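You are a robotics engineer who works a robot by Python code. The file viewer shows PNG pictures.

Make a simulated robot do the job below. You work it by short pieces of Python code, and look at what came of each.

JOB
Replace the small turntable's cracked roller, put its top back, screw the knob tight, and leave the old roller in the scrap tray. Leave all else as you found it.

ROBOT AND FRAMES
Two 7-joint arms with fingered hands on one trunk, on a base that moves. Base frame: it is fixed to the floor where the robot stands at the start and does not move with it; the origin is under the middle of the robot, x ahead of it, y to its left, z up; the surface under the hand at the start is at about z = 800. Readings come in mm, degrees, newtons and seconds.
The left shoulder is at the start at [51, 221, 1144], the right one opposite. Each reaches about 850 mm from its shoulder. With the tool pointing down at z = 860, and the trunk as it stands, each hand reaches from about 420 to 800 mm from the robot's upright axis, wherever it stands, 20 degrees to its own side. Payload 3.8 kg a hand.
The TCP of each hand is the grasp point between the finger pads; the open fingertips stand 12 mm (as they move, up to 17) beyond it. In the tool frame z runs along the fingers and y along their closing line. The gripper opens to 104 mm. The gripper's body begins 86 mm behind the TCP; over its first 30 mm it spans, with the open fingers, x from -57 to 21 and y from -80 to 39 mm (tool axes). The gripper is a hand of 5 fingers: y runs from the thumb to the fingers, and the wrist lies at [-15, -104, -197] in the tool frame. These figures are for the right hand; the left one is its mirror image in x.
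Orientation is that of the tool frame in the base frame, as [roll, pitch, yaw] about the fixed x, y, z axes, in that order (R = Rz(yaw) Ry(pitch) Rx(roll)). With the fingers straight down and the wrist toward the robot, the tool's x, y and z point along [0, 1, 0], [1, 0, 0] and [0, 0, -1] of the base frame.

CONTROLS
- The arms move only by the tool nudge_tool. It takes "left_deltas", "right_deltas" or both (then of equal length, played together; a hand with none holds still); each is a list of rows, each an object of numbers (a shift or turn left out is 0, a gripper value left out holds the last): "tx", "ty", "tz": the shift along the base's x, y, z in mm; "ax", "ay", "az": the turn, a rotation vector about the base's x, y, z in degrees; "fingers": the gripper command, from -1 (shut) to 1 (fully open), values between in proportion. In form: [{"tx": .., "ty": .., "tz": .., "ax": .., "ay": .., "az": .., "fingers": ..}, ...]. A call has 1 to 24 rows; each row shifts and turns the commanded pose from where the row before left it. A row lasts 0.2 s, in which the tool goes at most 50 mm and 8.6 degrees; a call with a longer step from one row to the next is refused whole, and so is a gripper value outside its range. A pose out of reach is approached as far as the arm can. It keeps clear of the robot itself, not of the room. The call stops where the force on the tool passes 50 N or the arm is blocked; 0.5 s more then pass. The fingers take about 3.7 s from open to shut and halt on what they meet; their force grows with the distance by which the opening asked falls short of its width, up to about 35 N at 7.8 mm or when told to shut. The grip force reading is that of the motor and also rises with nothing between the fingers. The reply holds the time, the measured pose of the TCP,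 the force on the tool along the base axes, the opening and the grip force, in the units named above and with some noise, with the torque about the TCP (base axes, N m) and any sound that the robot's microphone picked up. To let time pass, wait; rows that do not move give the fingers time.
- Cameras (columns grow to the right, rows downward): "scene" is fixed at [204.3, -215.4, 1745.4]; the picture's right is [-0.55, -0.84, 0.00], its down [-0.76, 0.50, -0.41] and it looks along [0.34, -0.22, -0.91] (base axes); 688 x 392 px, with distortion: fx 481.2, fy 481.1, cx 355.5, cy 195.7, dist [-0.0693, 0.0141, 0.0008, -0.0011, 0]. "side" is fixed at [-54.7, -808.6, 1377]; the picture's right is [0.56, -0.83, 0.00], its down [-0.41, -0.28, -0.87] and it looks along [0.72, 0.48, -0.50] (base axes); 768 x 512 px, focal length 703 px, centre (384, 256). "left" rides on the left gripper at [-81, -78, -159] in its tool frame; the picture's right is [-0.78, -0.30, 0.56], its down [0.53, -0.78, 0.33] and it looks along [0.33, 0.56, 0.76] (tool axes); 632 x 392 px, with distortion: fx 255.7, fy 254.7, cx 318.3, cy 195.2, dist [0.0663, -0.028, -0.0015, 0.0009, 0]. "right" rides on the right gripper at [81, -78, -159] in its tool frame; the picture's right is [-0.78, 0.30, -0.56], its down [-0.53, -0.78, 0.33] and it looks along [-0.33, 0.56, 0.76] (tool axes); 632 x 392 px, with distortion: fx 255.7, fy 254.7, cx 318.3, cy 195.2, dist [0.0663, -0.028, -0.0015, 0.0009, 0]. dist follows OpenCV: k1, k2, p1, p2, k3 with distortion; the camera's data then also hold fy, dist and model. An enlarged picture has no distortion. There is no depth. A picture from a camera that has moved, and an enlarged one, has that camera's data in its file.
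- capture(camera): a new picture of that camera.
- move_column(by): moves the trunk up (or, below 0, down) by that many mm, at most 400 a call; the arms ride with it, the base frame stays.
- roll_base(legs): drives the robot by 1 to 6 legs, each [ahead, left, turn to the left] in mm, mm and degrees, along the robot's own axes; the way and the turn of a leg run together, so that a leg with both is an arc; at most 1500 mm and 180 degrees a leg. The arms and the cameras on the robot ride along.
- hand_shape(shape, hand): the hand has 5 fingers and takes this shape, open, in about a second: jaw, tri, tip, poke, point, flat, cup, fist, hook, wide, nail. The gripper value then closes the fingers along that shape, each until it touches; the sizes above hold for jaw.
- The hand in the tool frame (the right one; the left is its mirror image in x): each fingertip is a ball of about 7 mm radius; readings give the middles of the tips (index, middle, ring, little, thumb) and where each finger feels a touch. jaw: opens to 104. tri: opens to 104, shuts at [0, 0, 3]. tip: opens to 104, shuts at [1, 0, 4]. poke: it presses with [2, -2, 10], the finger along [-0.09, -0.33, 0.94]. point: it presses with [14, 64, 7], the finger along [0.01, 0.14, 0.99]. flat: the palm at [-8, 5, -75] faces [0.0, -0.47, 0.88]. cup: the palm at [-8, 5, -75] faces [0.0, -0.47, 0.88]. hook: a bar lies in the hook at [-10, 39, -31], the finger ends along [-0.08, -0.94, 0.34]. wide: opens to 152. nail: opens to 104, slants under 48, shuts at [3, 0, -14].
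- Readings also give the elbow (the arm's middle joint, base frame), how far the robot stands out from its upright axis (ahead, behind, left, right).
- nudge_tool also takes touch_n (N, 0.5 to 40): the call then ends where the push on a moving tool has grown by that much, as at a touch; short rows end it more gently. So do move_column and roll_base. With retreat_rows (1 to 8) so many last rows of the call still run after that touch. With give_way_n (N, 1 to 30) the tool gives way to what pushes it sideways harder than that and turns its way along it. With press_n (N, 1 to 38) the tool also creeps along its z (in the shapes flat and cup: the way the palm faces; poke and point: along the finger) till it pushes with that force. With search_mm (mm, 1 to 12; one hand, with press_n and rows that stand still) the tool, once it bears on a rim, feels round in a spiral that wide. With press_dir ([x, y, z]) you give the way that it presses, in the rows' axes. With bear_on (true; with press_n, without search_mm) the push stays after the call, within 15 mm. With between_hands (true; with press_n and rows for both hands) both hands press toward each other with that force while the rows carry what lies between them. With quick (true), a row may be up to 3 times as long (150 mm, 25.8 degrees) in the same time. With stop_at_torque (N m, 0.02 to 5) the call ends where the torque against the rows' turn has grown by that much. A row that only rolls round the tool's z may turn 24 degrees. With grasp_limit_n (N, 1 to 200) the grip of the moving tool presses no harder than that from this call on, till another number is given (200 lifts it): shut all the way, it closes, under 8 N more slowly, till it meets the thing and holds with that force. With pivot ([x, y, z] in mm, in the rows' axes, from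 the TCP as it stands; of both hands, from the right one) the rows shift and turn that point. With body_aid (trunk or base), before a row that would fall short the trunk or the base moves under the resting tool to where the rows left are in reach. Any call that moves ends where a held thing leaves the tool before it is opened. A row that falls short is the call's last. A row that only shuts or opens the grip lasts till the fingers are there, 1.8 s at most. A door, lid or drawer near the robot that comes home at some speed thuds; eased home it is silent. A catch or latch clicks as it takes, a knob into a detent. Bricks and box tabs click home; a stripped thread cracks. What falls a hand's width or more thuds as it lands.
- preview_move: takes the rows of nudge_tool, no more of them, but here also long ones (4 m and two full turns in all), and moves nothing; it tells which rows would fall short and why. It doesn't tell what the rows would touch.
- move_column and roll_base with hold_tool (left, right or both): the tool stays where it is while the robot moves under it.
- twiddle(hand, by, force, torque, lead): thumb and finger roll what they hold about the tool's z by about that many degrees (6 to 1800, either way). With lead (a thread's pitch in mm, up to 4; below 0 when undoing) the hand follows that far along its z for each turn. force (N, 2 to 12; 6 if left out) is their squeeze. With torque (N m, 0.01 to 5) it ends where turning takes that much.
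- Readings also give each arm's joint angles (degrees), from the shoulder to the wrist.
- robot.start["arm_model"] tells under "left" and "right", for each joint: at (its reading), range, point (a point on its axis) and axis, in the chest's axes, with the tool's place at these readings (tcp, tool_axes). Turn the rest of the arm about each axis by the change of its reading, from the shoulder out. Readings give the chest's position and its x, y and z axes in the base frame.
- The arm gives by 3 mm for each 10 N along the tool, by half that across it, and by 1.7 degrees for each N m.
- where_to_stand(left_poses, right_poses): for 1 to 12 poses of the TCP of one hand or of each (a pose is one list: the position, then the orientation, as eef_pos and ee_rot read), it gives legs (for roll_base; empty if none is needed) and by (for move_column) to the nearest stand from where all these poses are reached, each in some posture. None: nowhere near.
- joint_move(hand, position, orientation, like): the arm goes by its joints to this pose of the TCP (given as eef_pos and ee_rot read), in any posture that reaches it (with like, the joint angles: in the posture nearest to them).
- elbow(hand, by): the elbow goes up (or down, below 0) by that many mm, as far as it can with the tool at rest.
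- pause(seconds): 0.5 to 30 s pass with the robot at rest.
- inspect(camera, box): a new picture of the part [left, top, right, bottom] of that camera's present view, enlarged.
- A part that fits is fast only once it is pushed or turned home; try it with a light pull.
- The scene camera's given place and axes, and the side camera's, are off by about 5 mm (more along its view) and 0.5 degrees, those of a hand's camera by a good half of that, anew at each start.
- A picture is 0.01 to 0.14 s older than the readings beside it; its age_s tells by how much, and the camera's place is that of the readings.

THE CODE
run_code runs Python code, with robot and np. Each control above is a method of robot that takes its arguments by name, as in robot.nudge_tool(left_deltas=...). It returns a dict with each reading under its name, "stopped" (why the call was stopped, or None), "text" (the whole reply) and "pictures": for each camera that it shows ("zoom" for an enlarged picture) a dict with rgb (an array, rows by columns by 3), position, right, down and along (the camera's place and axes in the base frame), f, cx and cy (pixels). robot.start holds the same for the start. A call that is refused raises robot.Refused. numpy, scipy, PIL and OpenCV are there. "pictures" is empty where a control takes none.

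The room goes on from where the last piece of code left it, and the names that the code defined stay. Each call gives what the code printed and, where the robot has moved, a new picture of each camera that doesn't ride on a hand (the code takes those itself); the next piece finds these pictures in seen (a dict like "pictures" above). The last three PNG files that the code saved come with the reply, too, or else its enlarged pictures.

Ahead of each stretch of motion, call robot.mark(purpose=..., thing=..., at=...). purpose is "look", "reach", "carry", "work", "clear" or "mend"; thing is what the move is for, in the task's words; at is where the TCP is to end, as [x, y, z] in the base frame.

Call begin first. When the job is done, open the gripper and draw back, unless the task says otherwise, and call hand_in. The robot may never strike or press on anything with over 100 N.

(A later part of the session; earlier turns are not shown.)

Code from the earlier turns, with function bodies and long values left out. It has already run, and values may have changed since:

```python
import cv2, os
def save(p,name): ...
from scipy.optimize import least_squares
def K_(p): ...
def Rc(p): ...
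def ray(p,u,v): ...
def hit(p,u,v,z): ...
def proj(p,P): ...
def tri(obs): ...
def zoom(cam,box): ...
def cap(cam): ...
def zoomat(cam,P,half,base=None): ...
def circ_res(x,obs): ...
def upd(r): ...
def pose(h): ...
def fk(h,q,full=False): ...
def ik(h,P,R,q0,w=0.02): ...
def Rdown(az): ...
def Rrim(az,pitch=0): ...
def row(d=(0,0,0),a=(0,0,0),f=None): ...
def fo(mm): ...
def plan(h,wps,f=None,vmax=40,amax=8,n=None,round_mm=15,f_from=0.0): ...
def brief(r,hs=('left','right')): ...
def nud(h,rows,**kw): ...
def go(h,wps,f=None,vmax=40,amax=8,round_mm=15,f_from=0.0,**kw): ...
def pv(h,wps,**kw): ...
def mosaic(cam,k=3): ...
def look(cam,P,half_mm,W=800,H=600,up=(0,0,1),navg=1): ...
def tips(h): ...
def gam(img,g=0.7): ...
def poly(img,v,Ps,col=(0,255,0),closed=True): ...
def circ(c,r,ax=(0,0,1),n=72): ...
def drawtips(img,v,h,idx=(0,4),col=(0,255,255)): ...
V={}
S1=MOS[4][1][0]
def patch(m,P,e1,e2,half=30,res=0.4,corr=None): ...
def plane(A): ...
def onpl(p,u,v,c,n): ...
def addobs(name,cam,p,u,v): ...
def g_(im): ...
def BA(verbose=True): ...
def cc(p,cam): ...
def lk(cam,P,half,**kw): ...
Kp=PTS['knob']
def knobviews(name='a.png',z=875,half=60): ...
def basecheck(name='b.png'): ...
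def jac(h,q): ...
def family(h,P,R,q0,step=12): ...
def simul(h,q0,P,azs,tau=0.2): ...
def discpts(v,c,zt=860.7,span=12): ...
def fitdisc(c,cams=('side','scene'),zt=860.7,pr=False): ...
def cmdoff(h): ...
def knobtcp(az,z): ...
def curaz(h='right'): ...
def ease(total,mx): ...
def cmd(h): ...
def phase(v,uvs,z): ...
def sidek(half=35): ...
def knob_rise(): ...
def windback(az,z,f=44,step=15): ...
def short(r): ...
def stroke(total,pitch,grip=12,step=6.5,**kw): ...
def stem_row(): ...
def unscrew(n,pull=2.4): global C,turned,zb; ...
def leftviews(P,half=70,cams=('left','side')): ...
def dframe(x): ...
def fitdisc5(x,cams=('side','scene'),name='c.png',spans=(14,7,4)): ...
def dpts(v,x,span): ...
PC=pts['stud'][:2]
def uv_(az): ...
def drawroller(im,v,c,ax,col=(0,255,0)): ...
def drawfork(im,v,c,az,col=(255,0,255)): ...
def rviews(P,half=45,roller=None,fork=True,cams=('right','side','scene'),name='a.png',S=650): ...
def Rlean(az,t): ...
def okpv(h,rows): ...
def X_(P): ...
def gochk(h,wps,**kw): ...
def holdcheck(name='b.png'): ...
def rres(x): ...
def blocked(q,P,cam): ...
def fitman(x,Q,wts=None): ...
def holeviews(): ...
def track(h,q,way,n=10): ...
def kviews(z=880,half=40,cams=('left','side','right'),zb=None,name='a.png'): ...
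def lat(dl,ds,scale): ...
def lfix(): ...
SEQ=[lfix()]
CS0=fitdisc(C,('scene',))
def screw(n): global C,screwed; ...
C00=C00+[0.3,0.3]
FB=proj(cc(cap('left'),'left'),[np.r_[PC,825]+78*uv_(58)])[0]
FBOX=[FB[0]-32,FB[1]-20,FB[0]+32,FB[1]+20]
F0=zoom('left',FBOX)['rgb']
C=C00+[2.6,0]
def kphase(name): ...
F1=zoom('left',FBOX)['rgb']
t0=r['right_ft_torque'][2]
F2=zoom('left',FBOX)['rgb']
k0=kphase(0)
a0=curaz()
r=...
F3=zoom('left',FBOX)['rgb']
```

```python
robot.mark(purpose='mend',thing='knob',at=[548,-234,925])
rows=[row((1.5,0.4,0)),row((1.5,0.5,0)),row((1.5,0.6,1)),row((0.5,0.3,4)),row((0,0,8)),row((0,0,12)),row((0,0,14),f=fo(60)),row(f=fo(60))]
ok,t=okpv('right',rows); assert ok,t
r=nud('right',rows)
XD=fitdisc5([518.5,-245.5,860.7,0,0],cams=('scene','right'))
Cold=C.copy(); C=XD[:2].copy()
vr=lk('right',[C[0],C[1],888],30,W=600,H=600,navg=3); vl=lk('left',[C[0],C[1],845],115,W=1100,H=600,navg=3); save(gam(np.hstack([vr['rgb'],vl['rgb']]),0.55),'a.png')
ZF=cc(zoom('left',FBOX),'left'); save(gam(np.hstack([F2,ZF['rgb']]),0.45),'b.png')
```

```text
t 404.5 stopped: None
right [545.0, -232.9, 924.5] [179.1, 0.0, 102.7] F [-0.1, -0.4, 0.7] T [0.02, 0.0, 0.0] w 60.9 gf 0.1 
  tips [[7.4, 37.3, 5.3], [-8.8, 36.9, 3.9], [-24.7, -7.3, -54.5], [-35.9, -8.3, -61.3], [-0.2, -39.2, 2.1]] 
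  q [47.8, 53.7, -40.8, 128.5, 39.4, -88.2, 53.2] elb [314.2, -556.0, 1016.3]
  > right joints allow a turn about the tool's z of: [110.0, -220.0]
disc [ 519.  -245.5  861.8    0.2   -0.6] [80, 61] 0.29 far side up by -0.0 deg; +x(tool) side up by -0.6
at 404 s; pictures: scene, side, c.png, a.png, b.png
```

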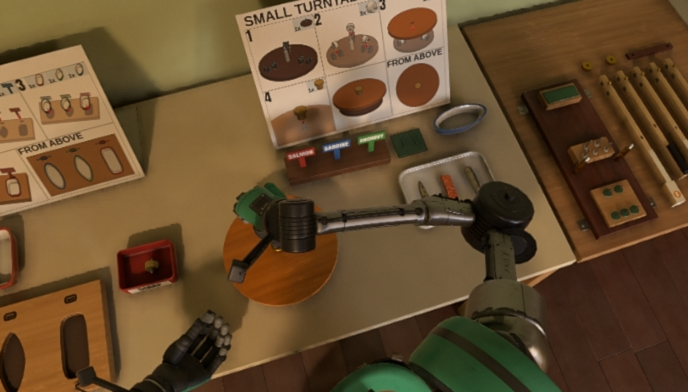

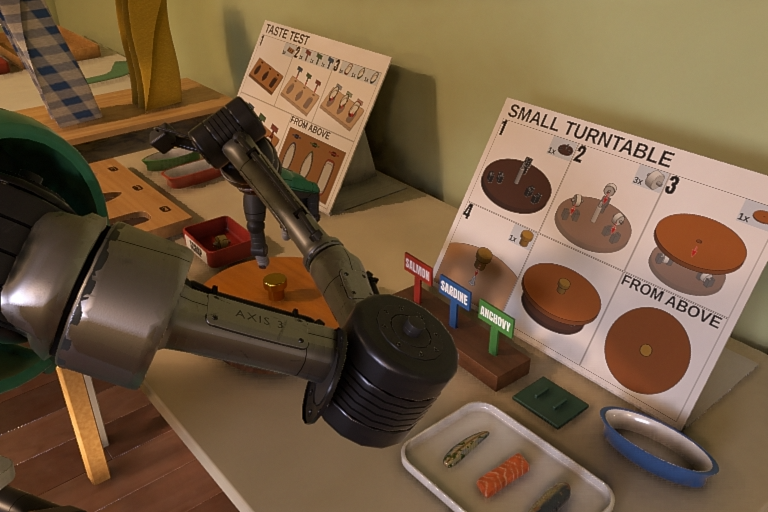

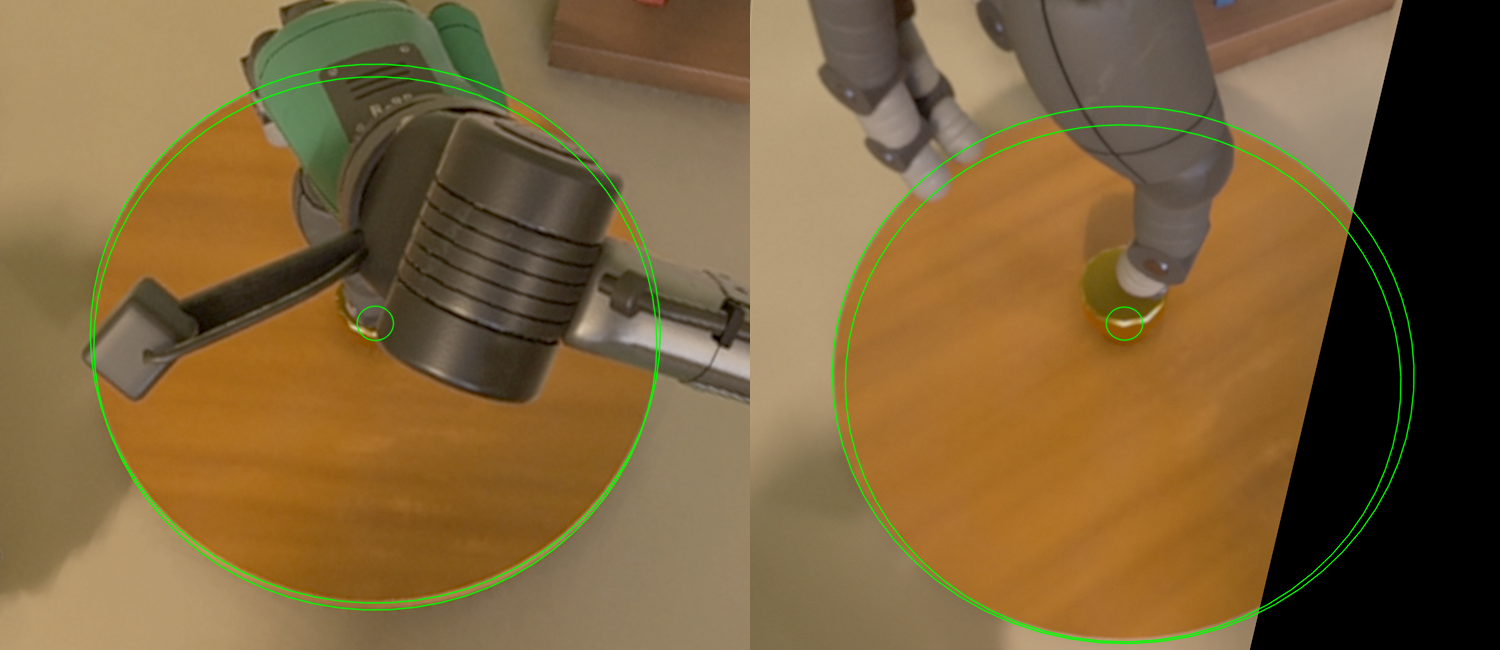

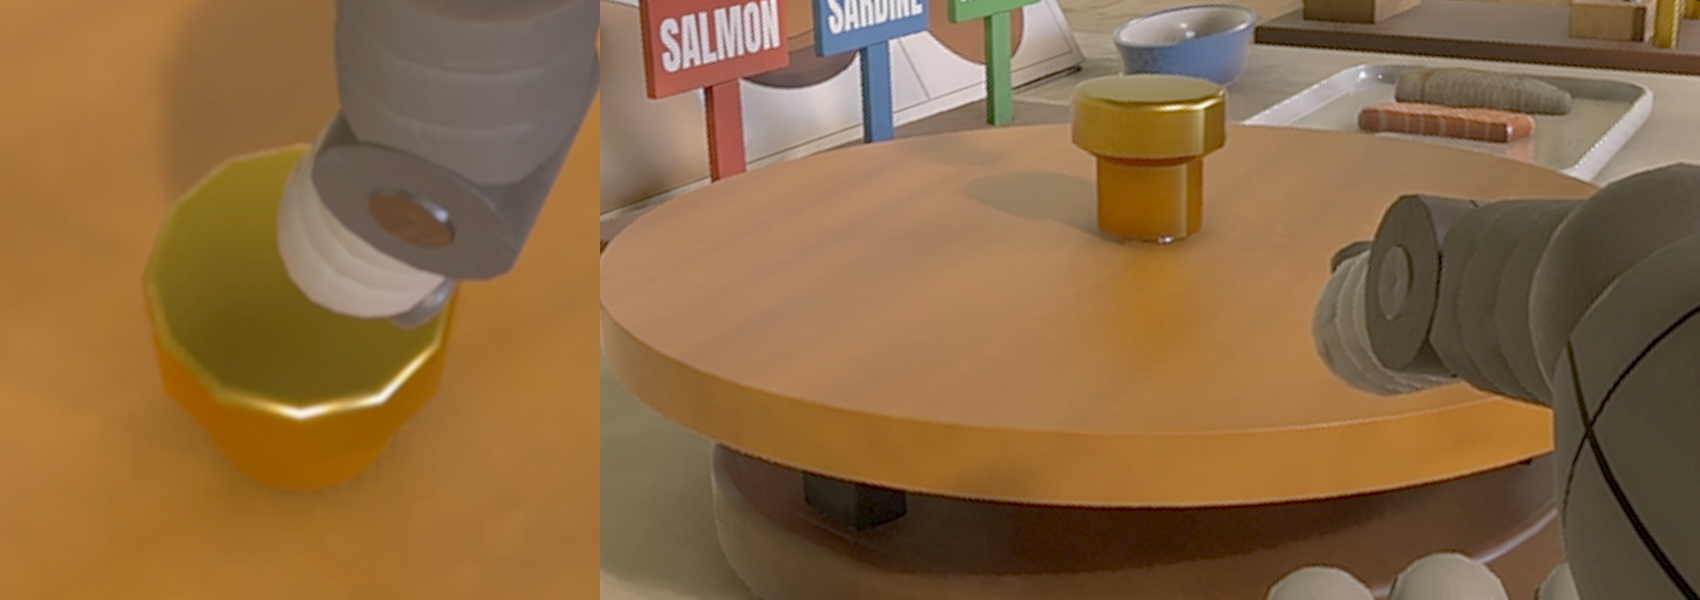

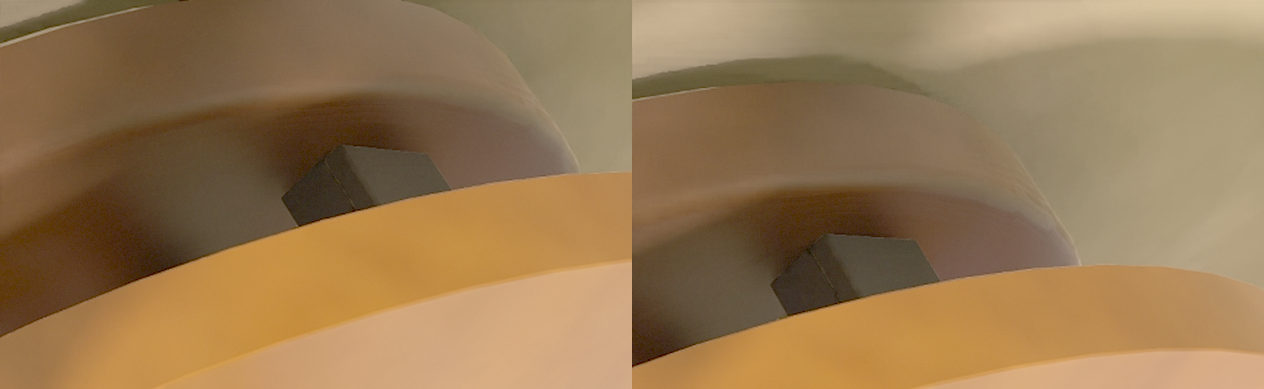

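```python
print('knob now',phase(vr,[(301,413),(378,396),(437,348),(220,395),(163,345),(146,282),(168,212),(228,160)],889.3))
cs=np.array([(292,75),(222,378),(403,184),(400,264),(146,331),(220,76),(362,112)],float); cs=np.c_[-(cs[:,1]-230),-(cs[:,0]-230)]/10
g=least_squares(lambda x:np.linalg.norm(cs-x[:2],axis=1)-x[2],[0,0,15]); print('knob before',np.degrees(np.angle(np.exp(12j*np.arctan2(cs[:,1]-g.x[1],cs[:,0]-g.x[0])).mean()))/12)
for nm,uv,c in(('before',(342,144),np.array([537.9,-237.5])),('now',(197,234),C+[-0.3,0.3])):
    h=hit(ZF,*uv,822)[:2]-c; print('fork',nm,np.degrees(np.arctan2(h[1],h[0])),np.linalg.norm(h))
h=hit(V['left2'],285,629,822)[:2]-Kp[:2]; print('fork at start',np.degrees(np.arctan2(h[1],h[0])),np.linalg.norm(h),'knob 14.5')
print('moved',C-Kp[:2],np.linalg.norm(C-Kp[:2]))
vs=lk('side',[C[0],C[1],878],35,W=600,H=600,navg=3); im=gam(vs['rgb'],0.6); poly(im,vs,circ([C[0],C[1],890.1],16)); poly(im,vs,circ([C[0],C[1],861.5],11)); save(im,'a.png')
```

```text
knob now (array([ 520.5, -246.7]), np.float64(-14.222192683821438))
knob before -14.588441084011501
fork before 59.096475549292904 82.68493876213374
fork now 58.001309836987964 81.78189461937107
fork at start 50.619402122556195 80.39437203979287 knob 14.5
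moved [-15.7 -21.7] 26.809301955841672
at 404 s; pictures: a.png
```

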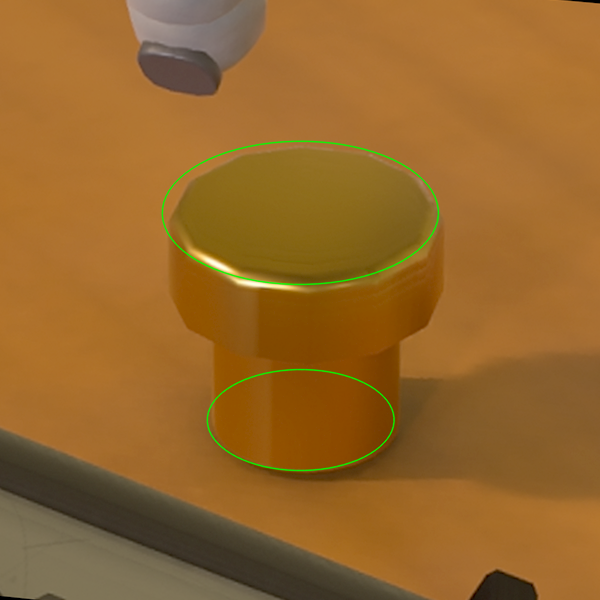

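```python
TR_=np.array([480,-410,985.]); robot.mark(purpose='clear',thing='knob',at=TR_.tolist())
rr=plan('right',[(TR_,Rdown(65))],f=1,n=10); rl=plan('left',[(pose('left')[0]+[-5,45,95],None)],f=1,n=10,f_from=0.2)
t=robot.preview_move(left_deltas=rl,right_deltas=rr)['text']; assert t.startswith('every'),t
r=upd(robot.nudge_tool(left_deltas=rl,right_deltas=rr)); brief(r)
XD=fitdisc5([C[0],C[1],860.7,0,0])
s=cap('scene'); save(np.vstack([S1['rgb'],s['rgb']]),'a.png')
va=lk('side',[645,-5,820],70,W=600,H=500); vb=lk('side',[C[0],C[1],840],125,W=900,H=500,navg=2); save(gam(np.hstack([va['rgb'],vb['rgb']]),0.6),'b.png')
```

```text
t 407.0 stopped: None
left [462.2, -30.0, 975.8] [-89.5, 0.8, -153.2] F [0.1, 1.0, 0.4] T [0.02, -0.02, 0.06] w 102.2 gf 0.1 
  tips [[-6.4, 58.5, 2.5], [11.1, 58.3, 3.6], [28.1, 58.9, 0.0], [42.6, 57.1, -18.3], [-0.6, -58.9, 2.0]] 
  q [23.4, 40.2, -17.4, 126.9, 78.6, -73.4, 148.7] elb [86.5, 260.9, 938.2]
right [477.9, -411.8, 984.7] [179.6, 0.0, 155.1] F [-0.4, -0.2, 0.0] T [0.02, 0.0, -0.05] w 102.8 gf 0.0 
  tips [[7.8, 53.7, 4.2], [-8.7, 58.6, 3.6], [-24.7, -7.3, -54.5], [-35.9, -8.3, -61.3], [0.0, -60.2, 1.5]] 
  q [50.0, 111.5, -44.3, 123.3, 129.5, -52.2, -46.4] elb [152.1, -651.2, 1226.9]
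  > left joints allow a turn about the tool's z of: [360.0, -90.0]
  > right joints allow a turn about the tool's z of: [50.0, -90.0]
disc [ 518.9 -245.5  862.5    0.    -0.8] [6, 120] 0.17 far side up by 0.2 deg; +x(tool) side up by -0.8
at 407 s; pictures: scene, side, c.png, a.png, b.png
```

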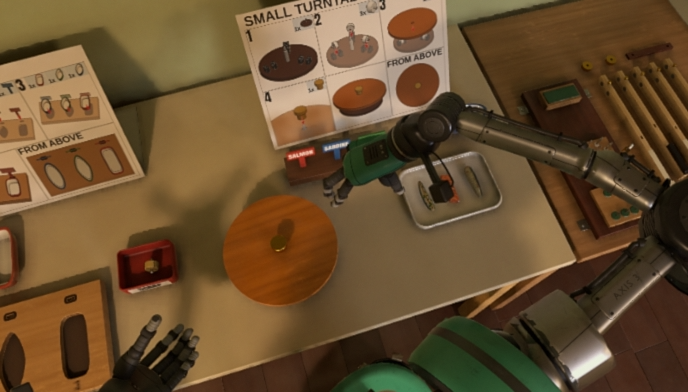

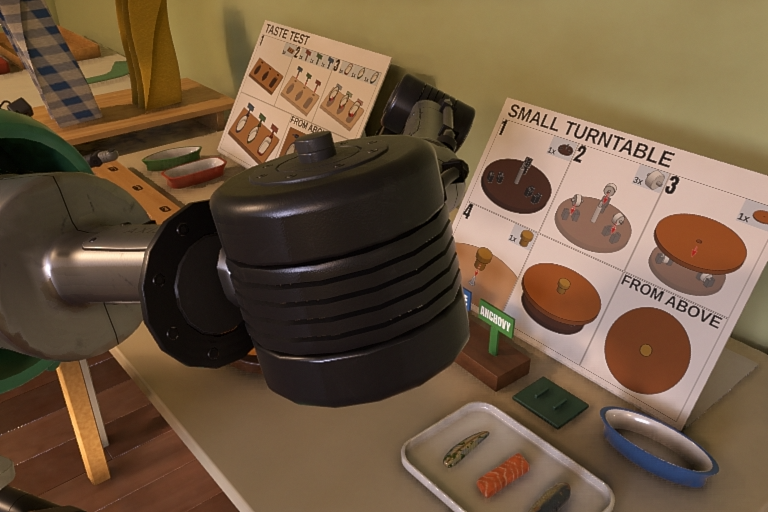

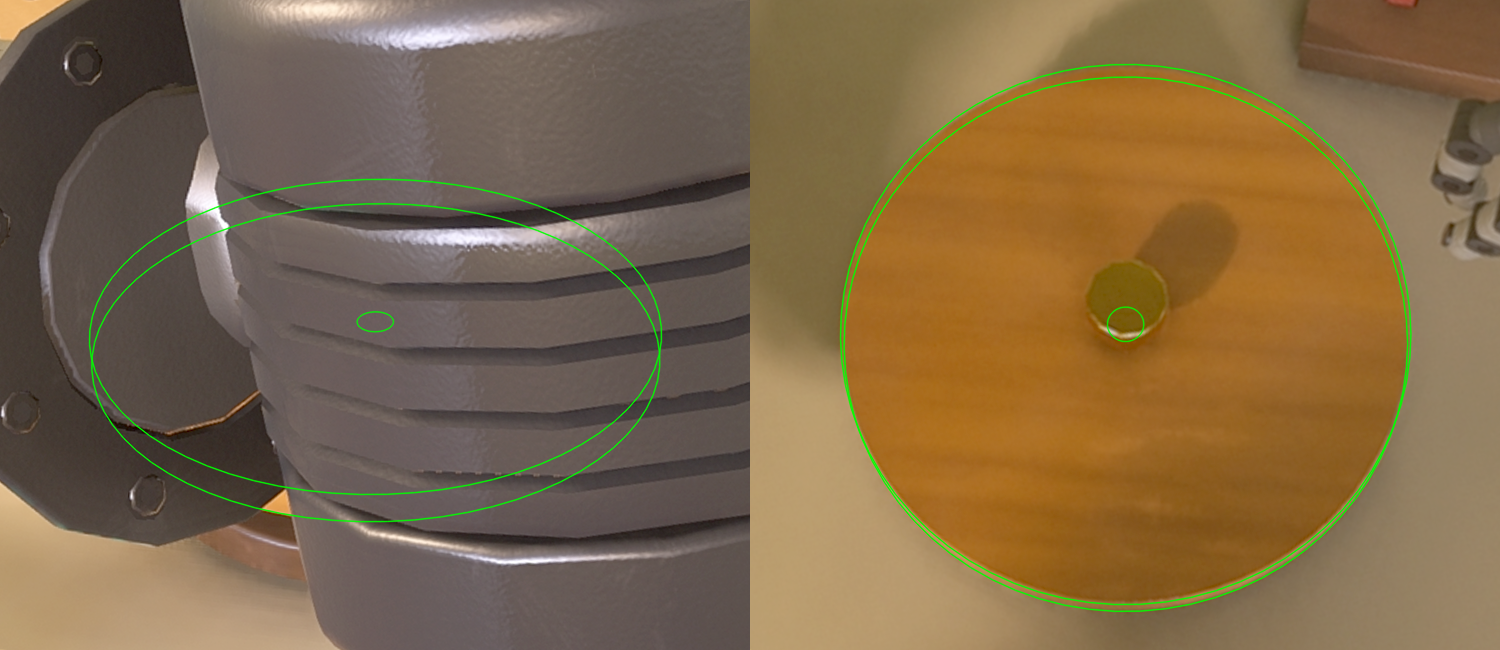

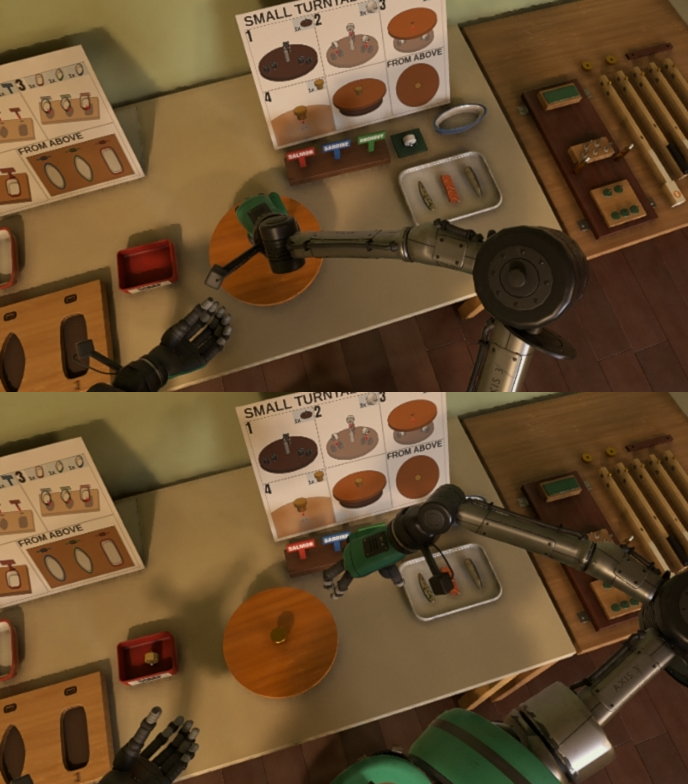

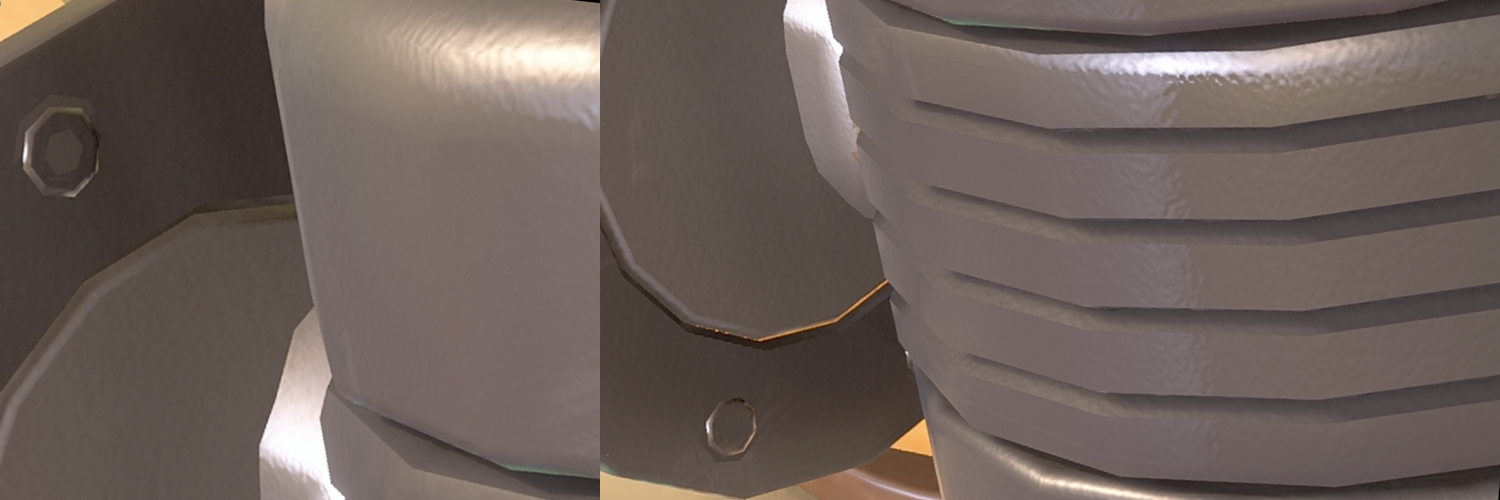

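Request:
hand_in()

```text
Handed in.
```

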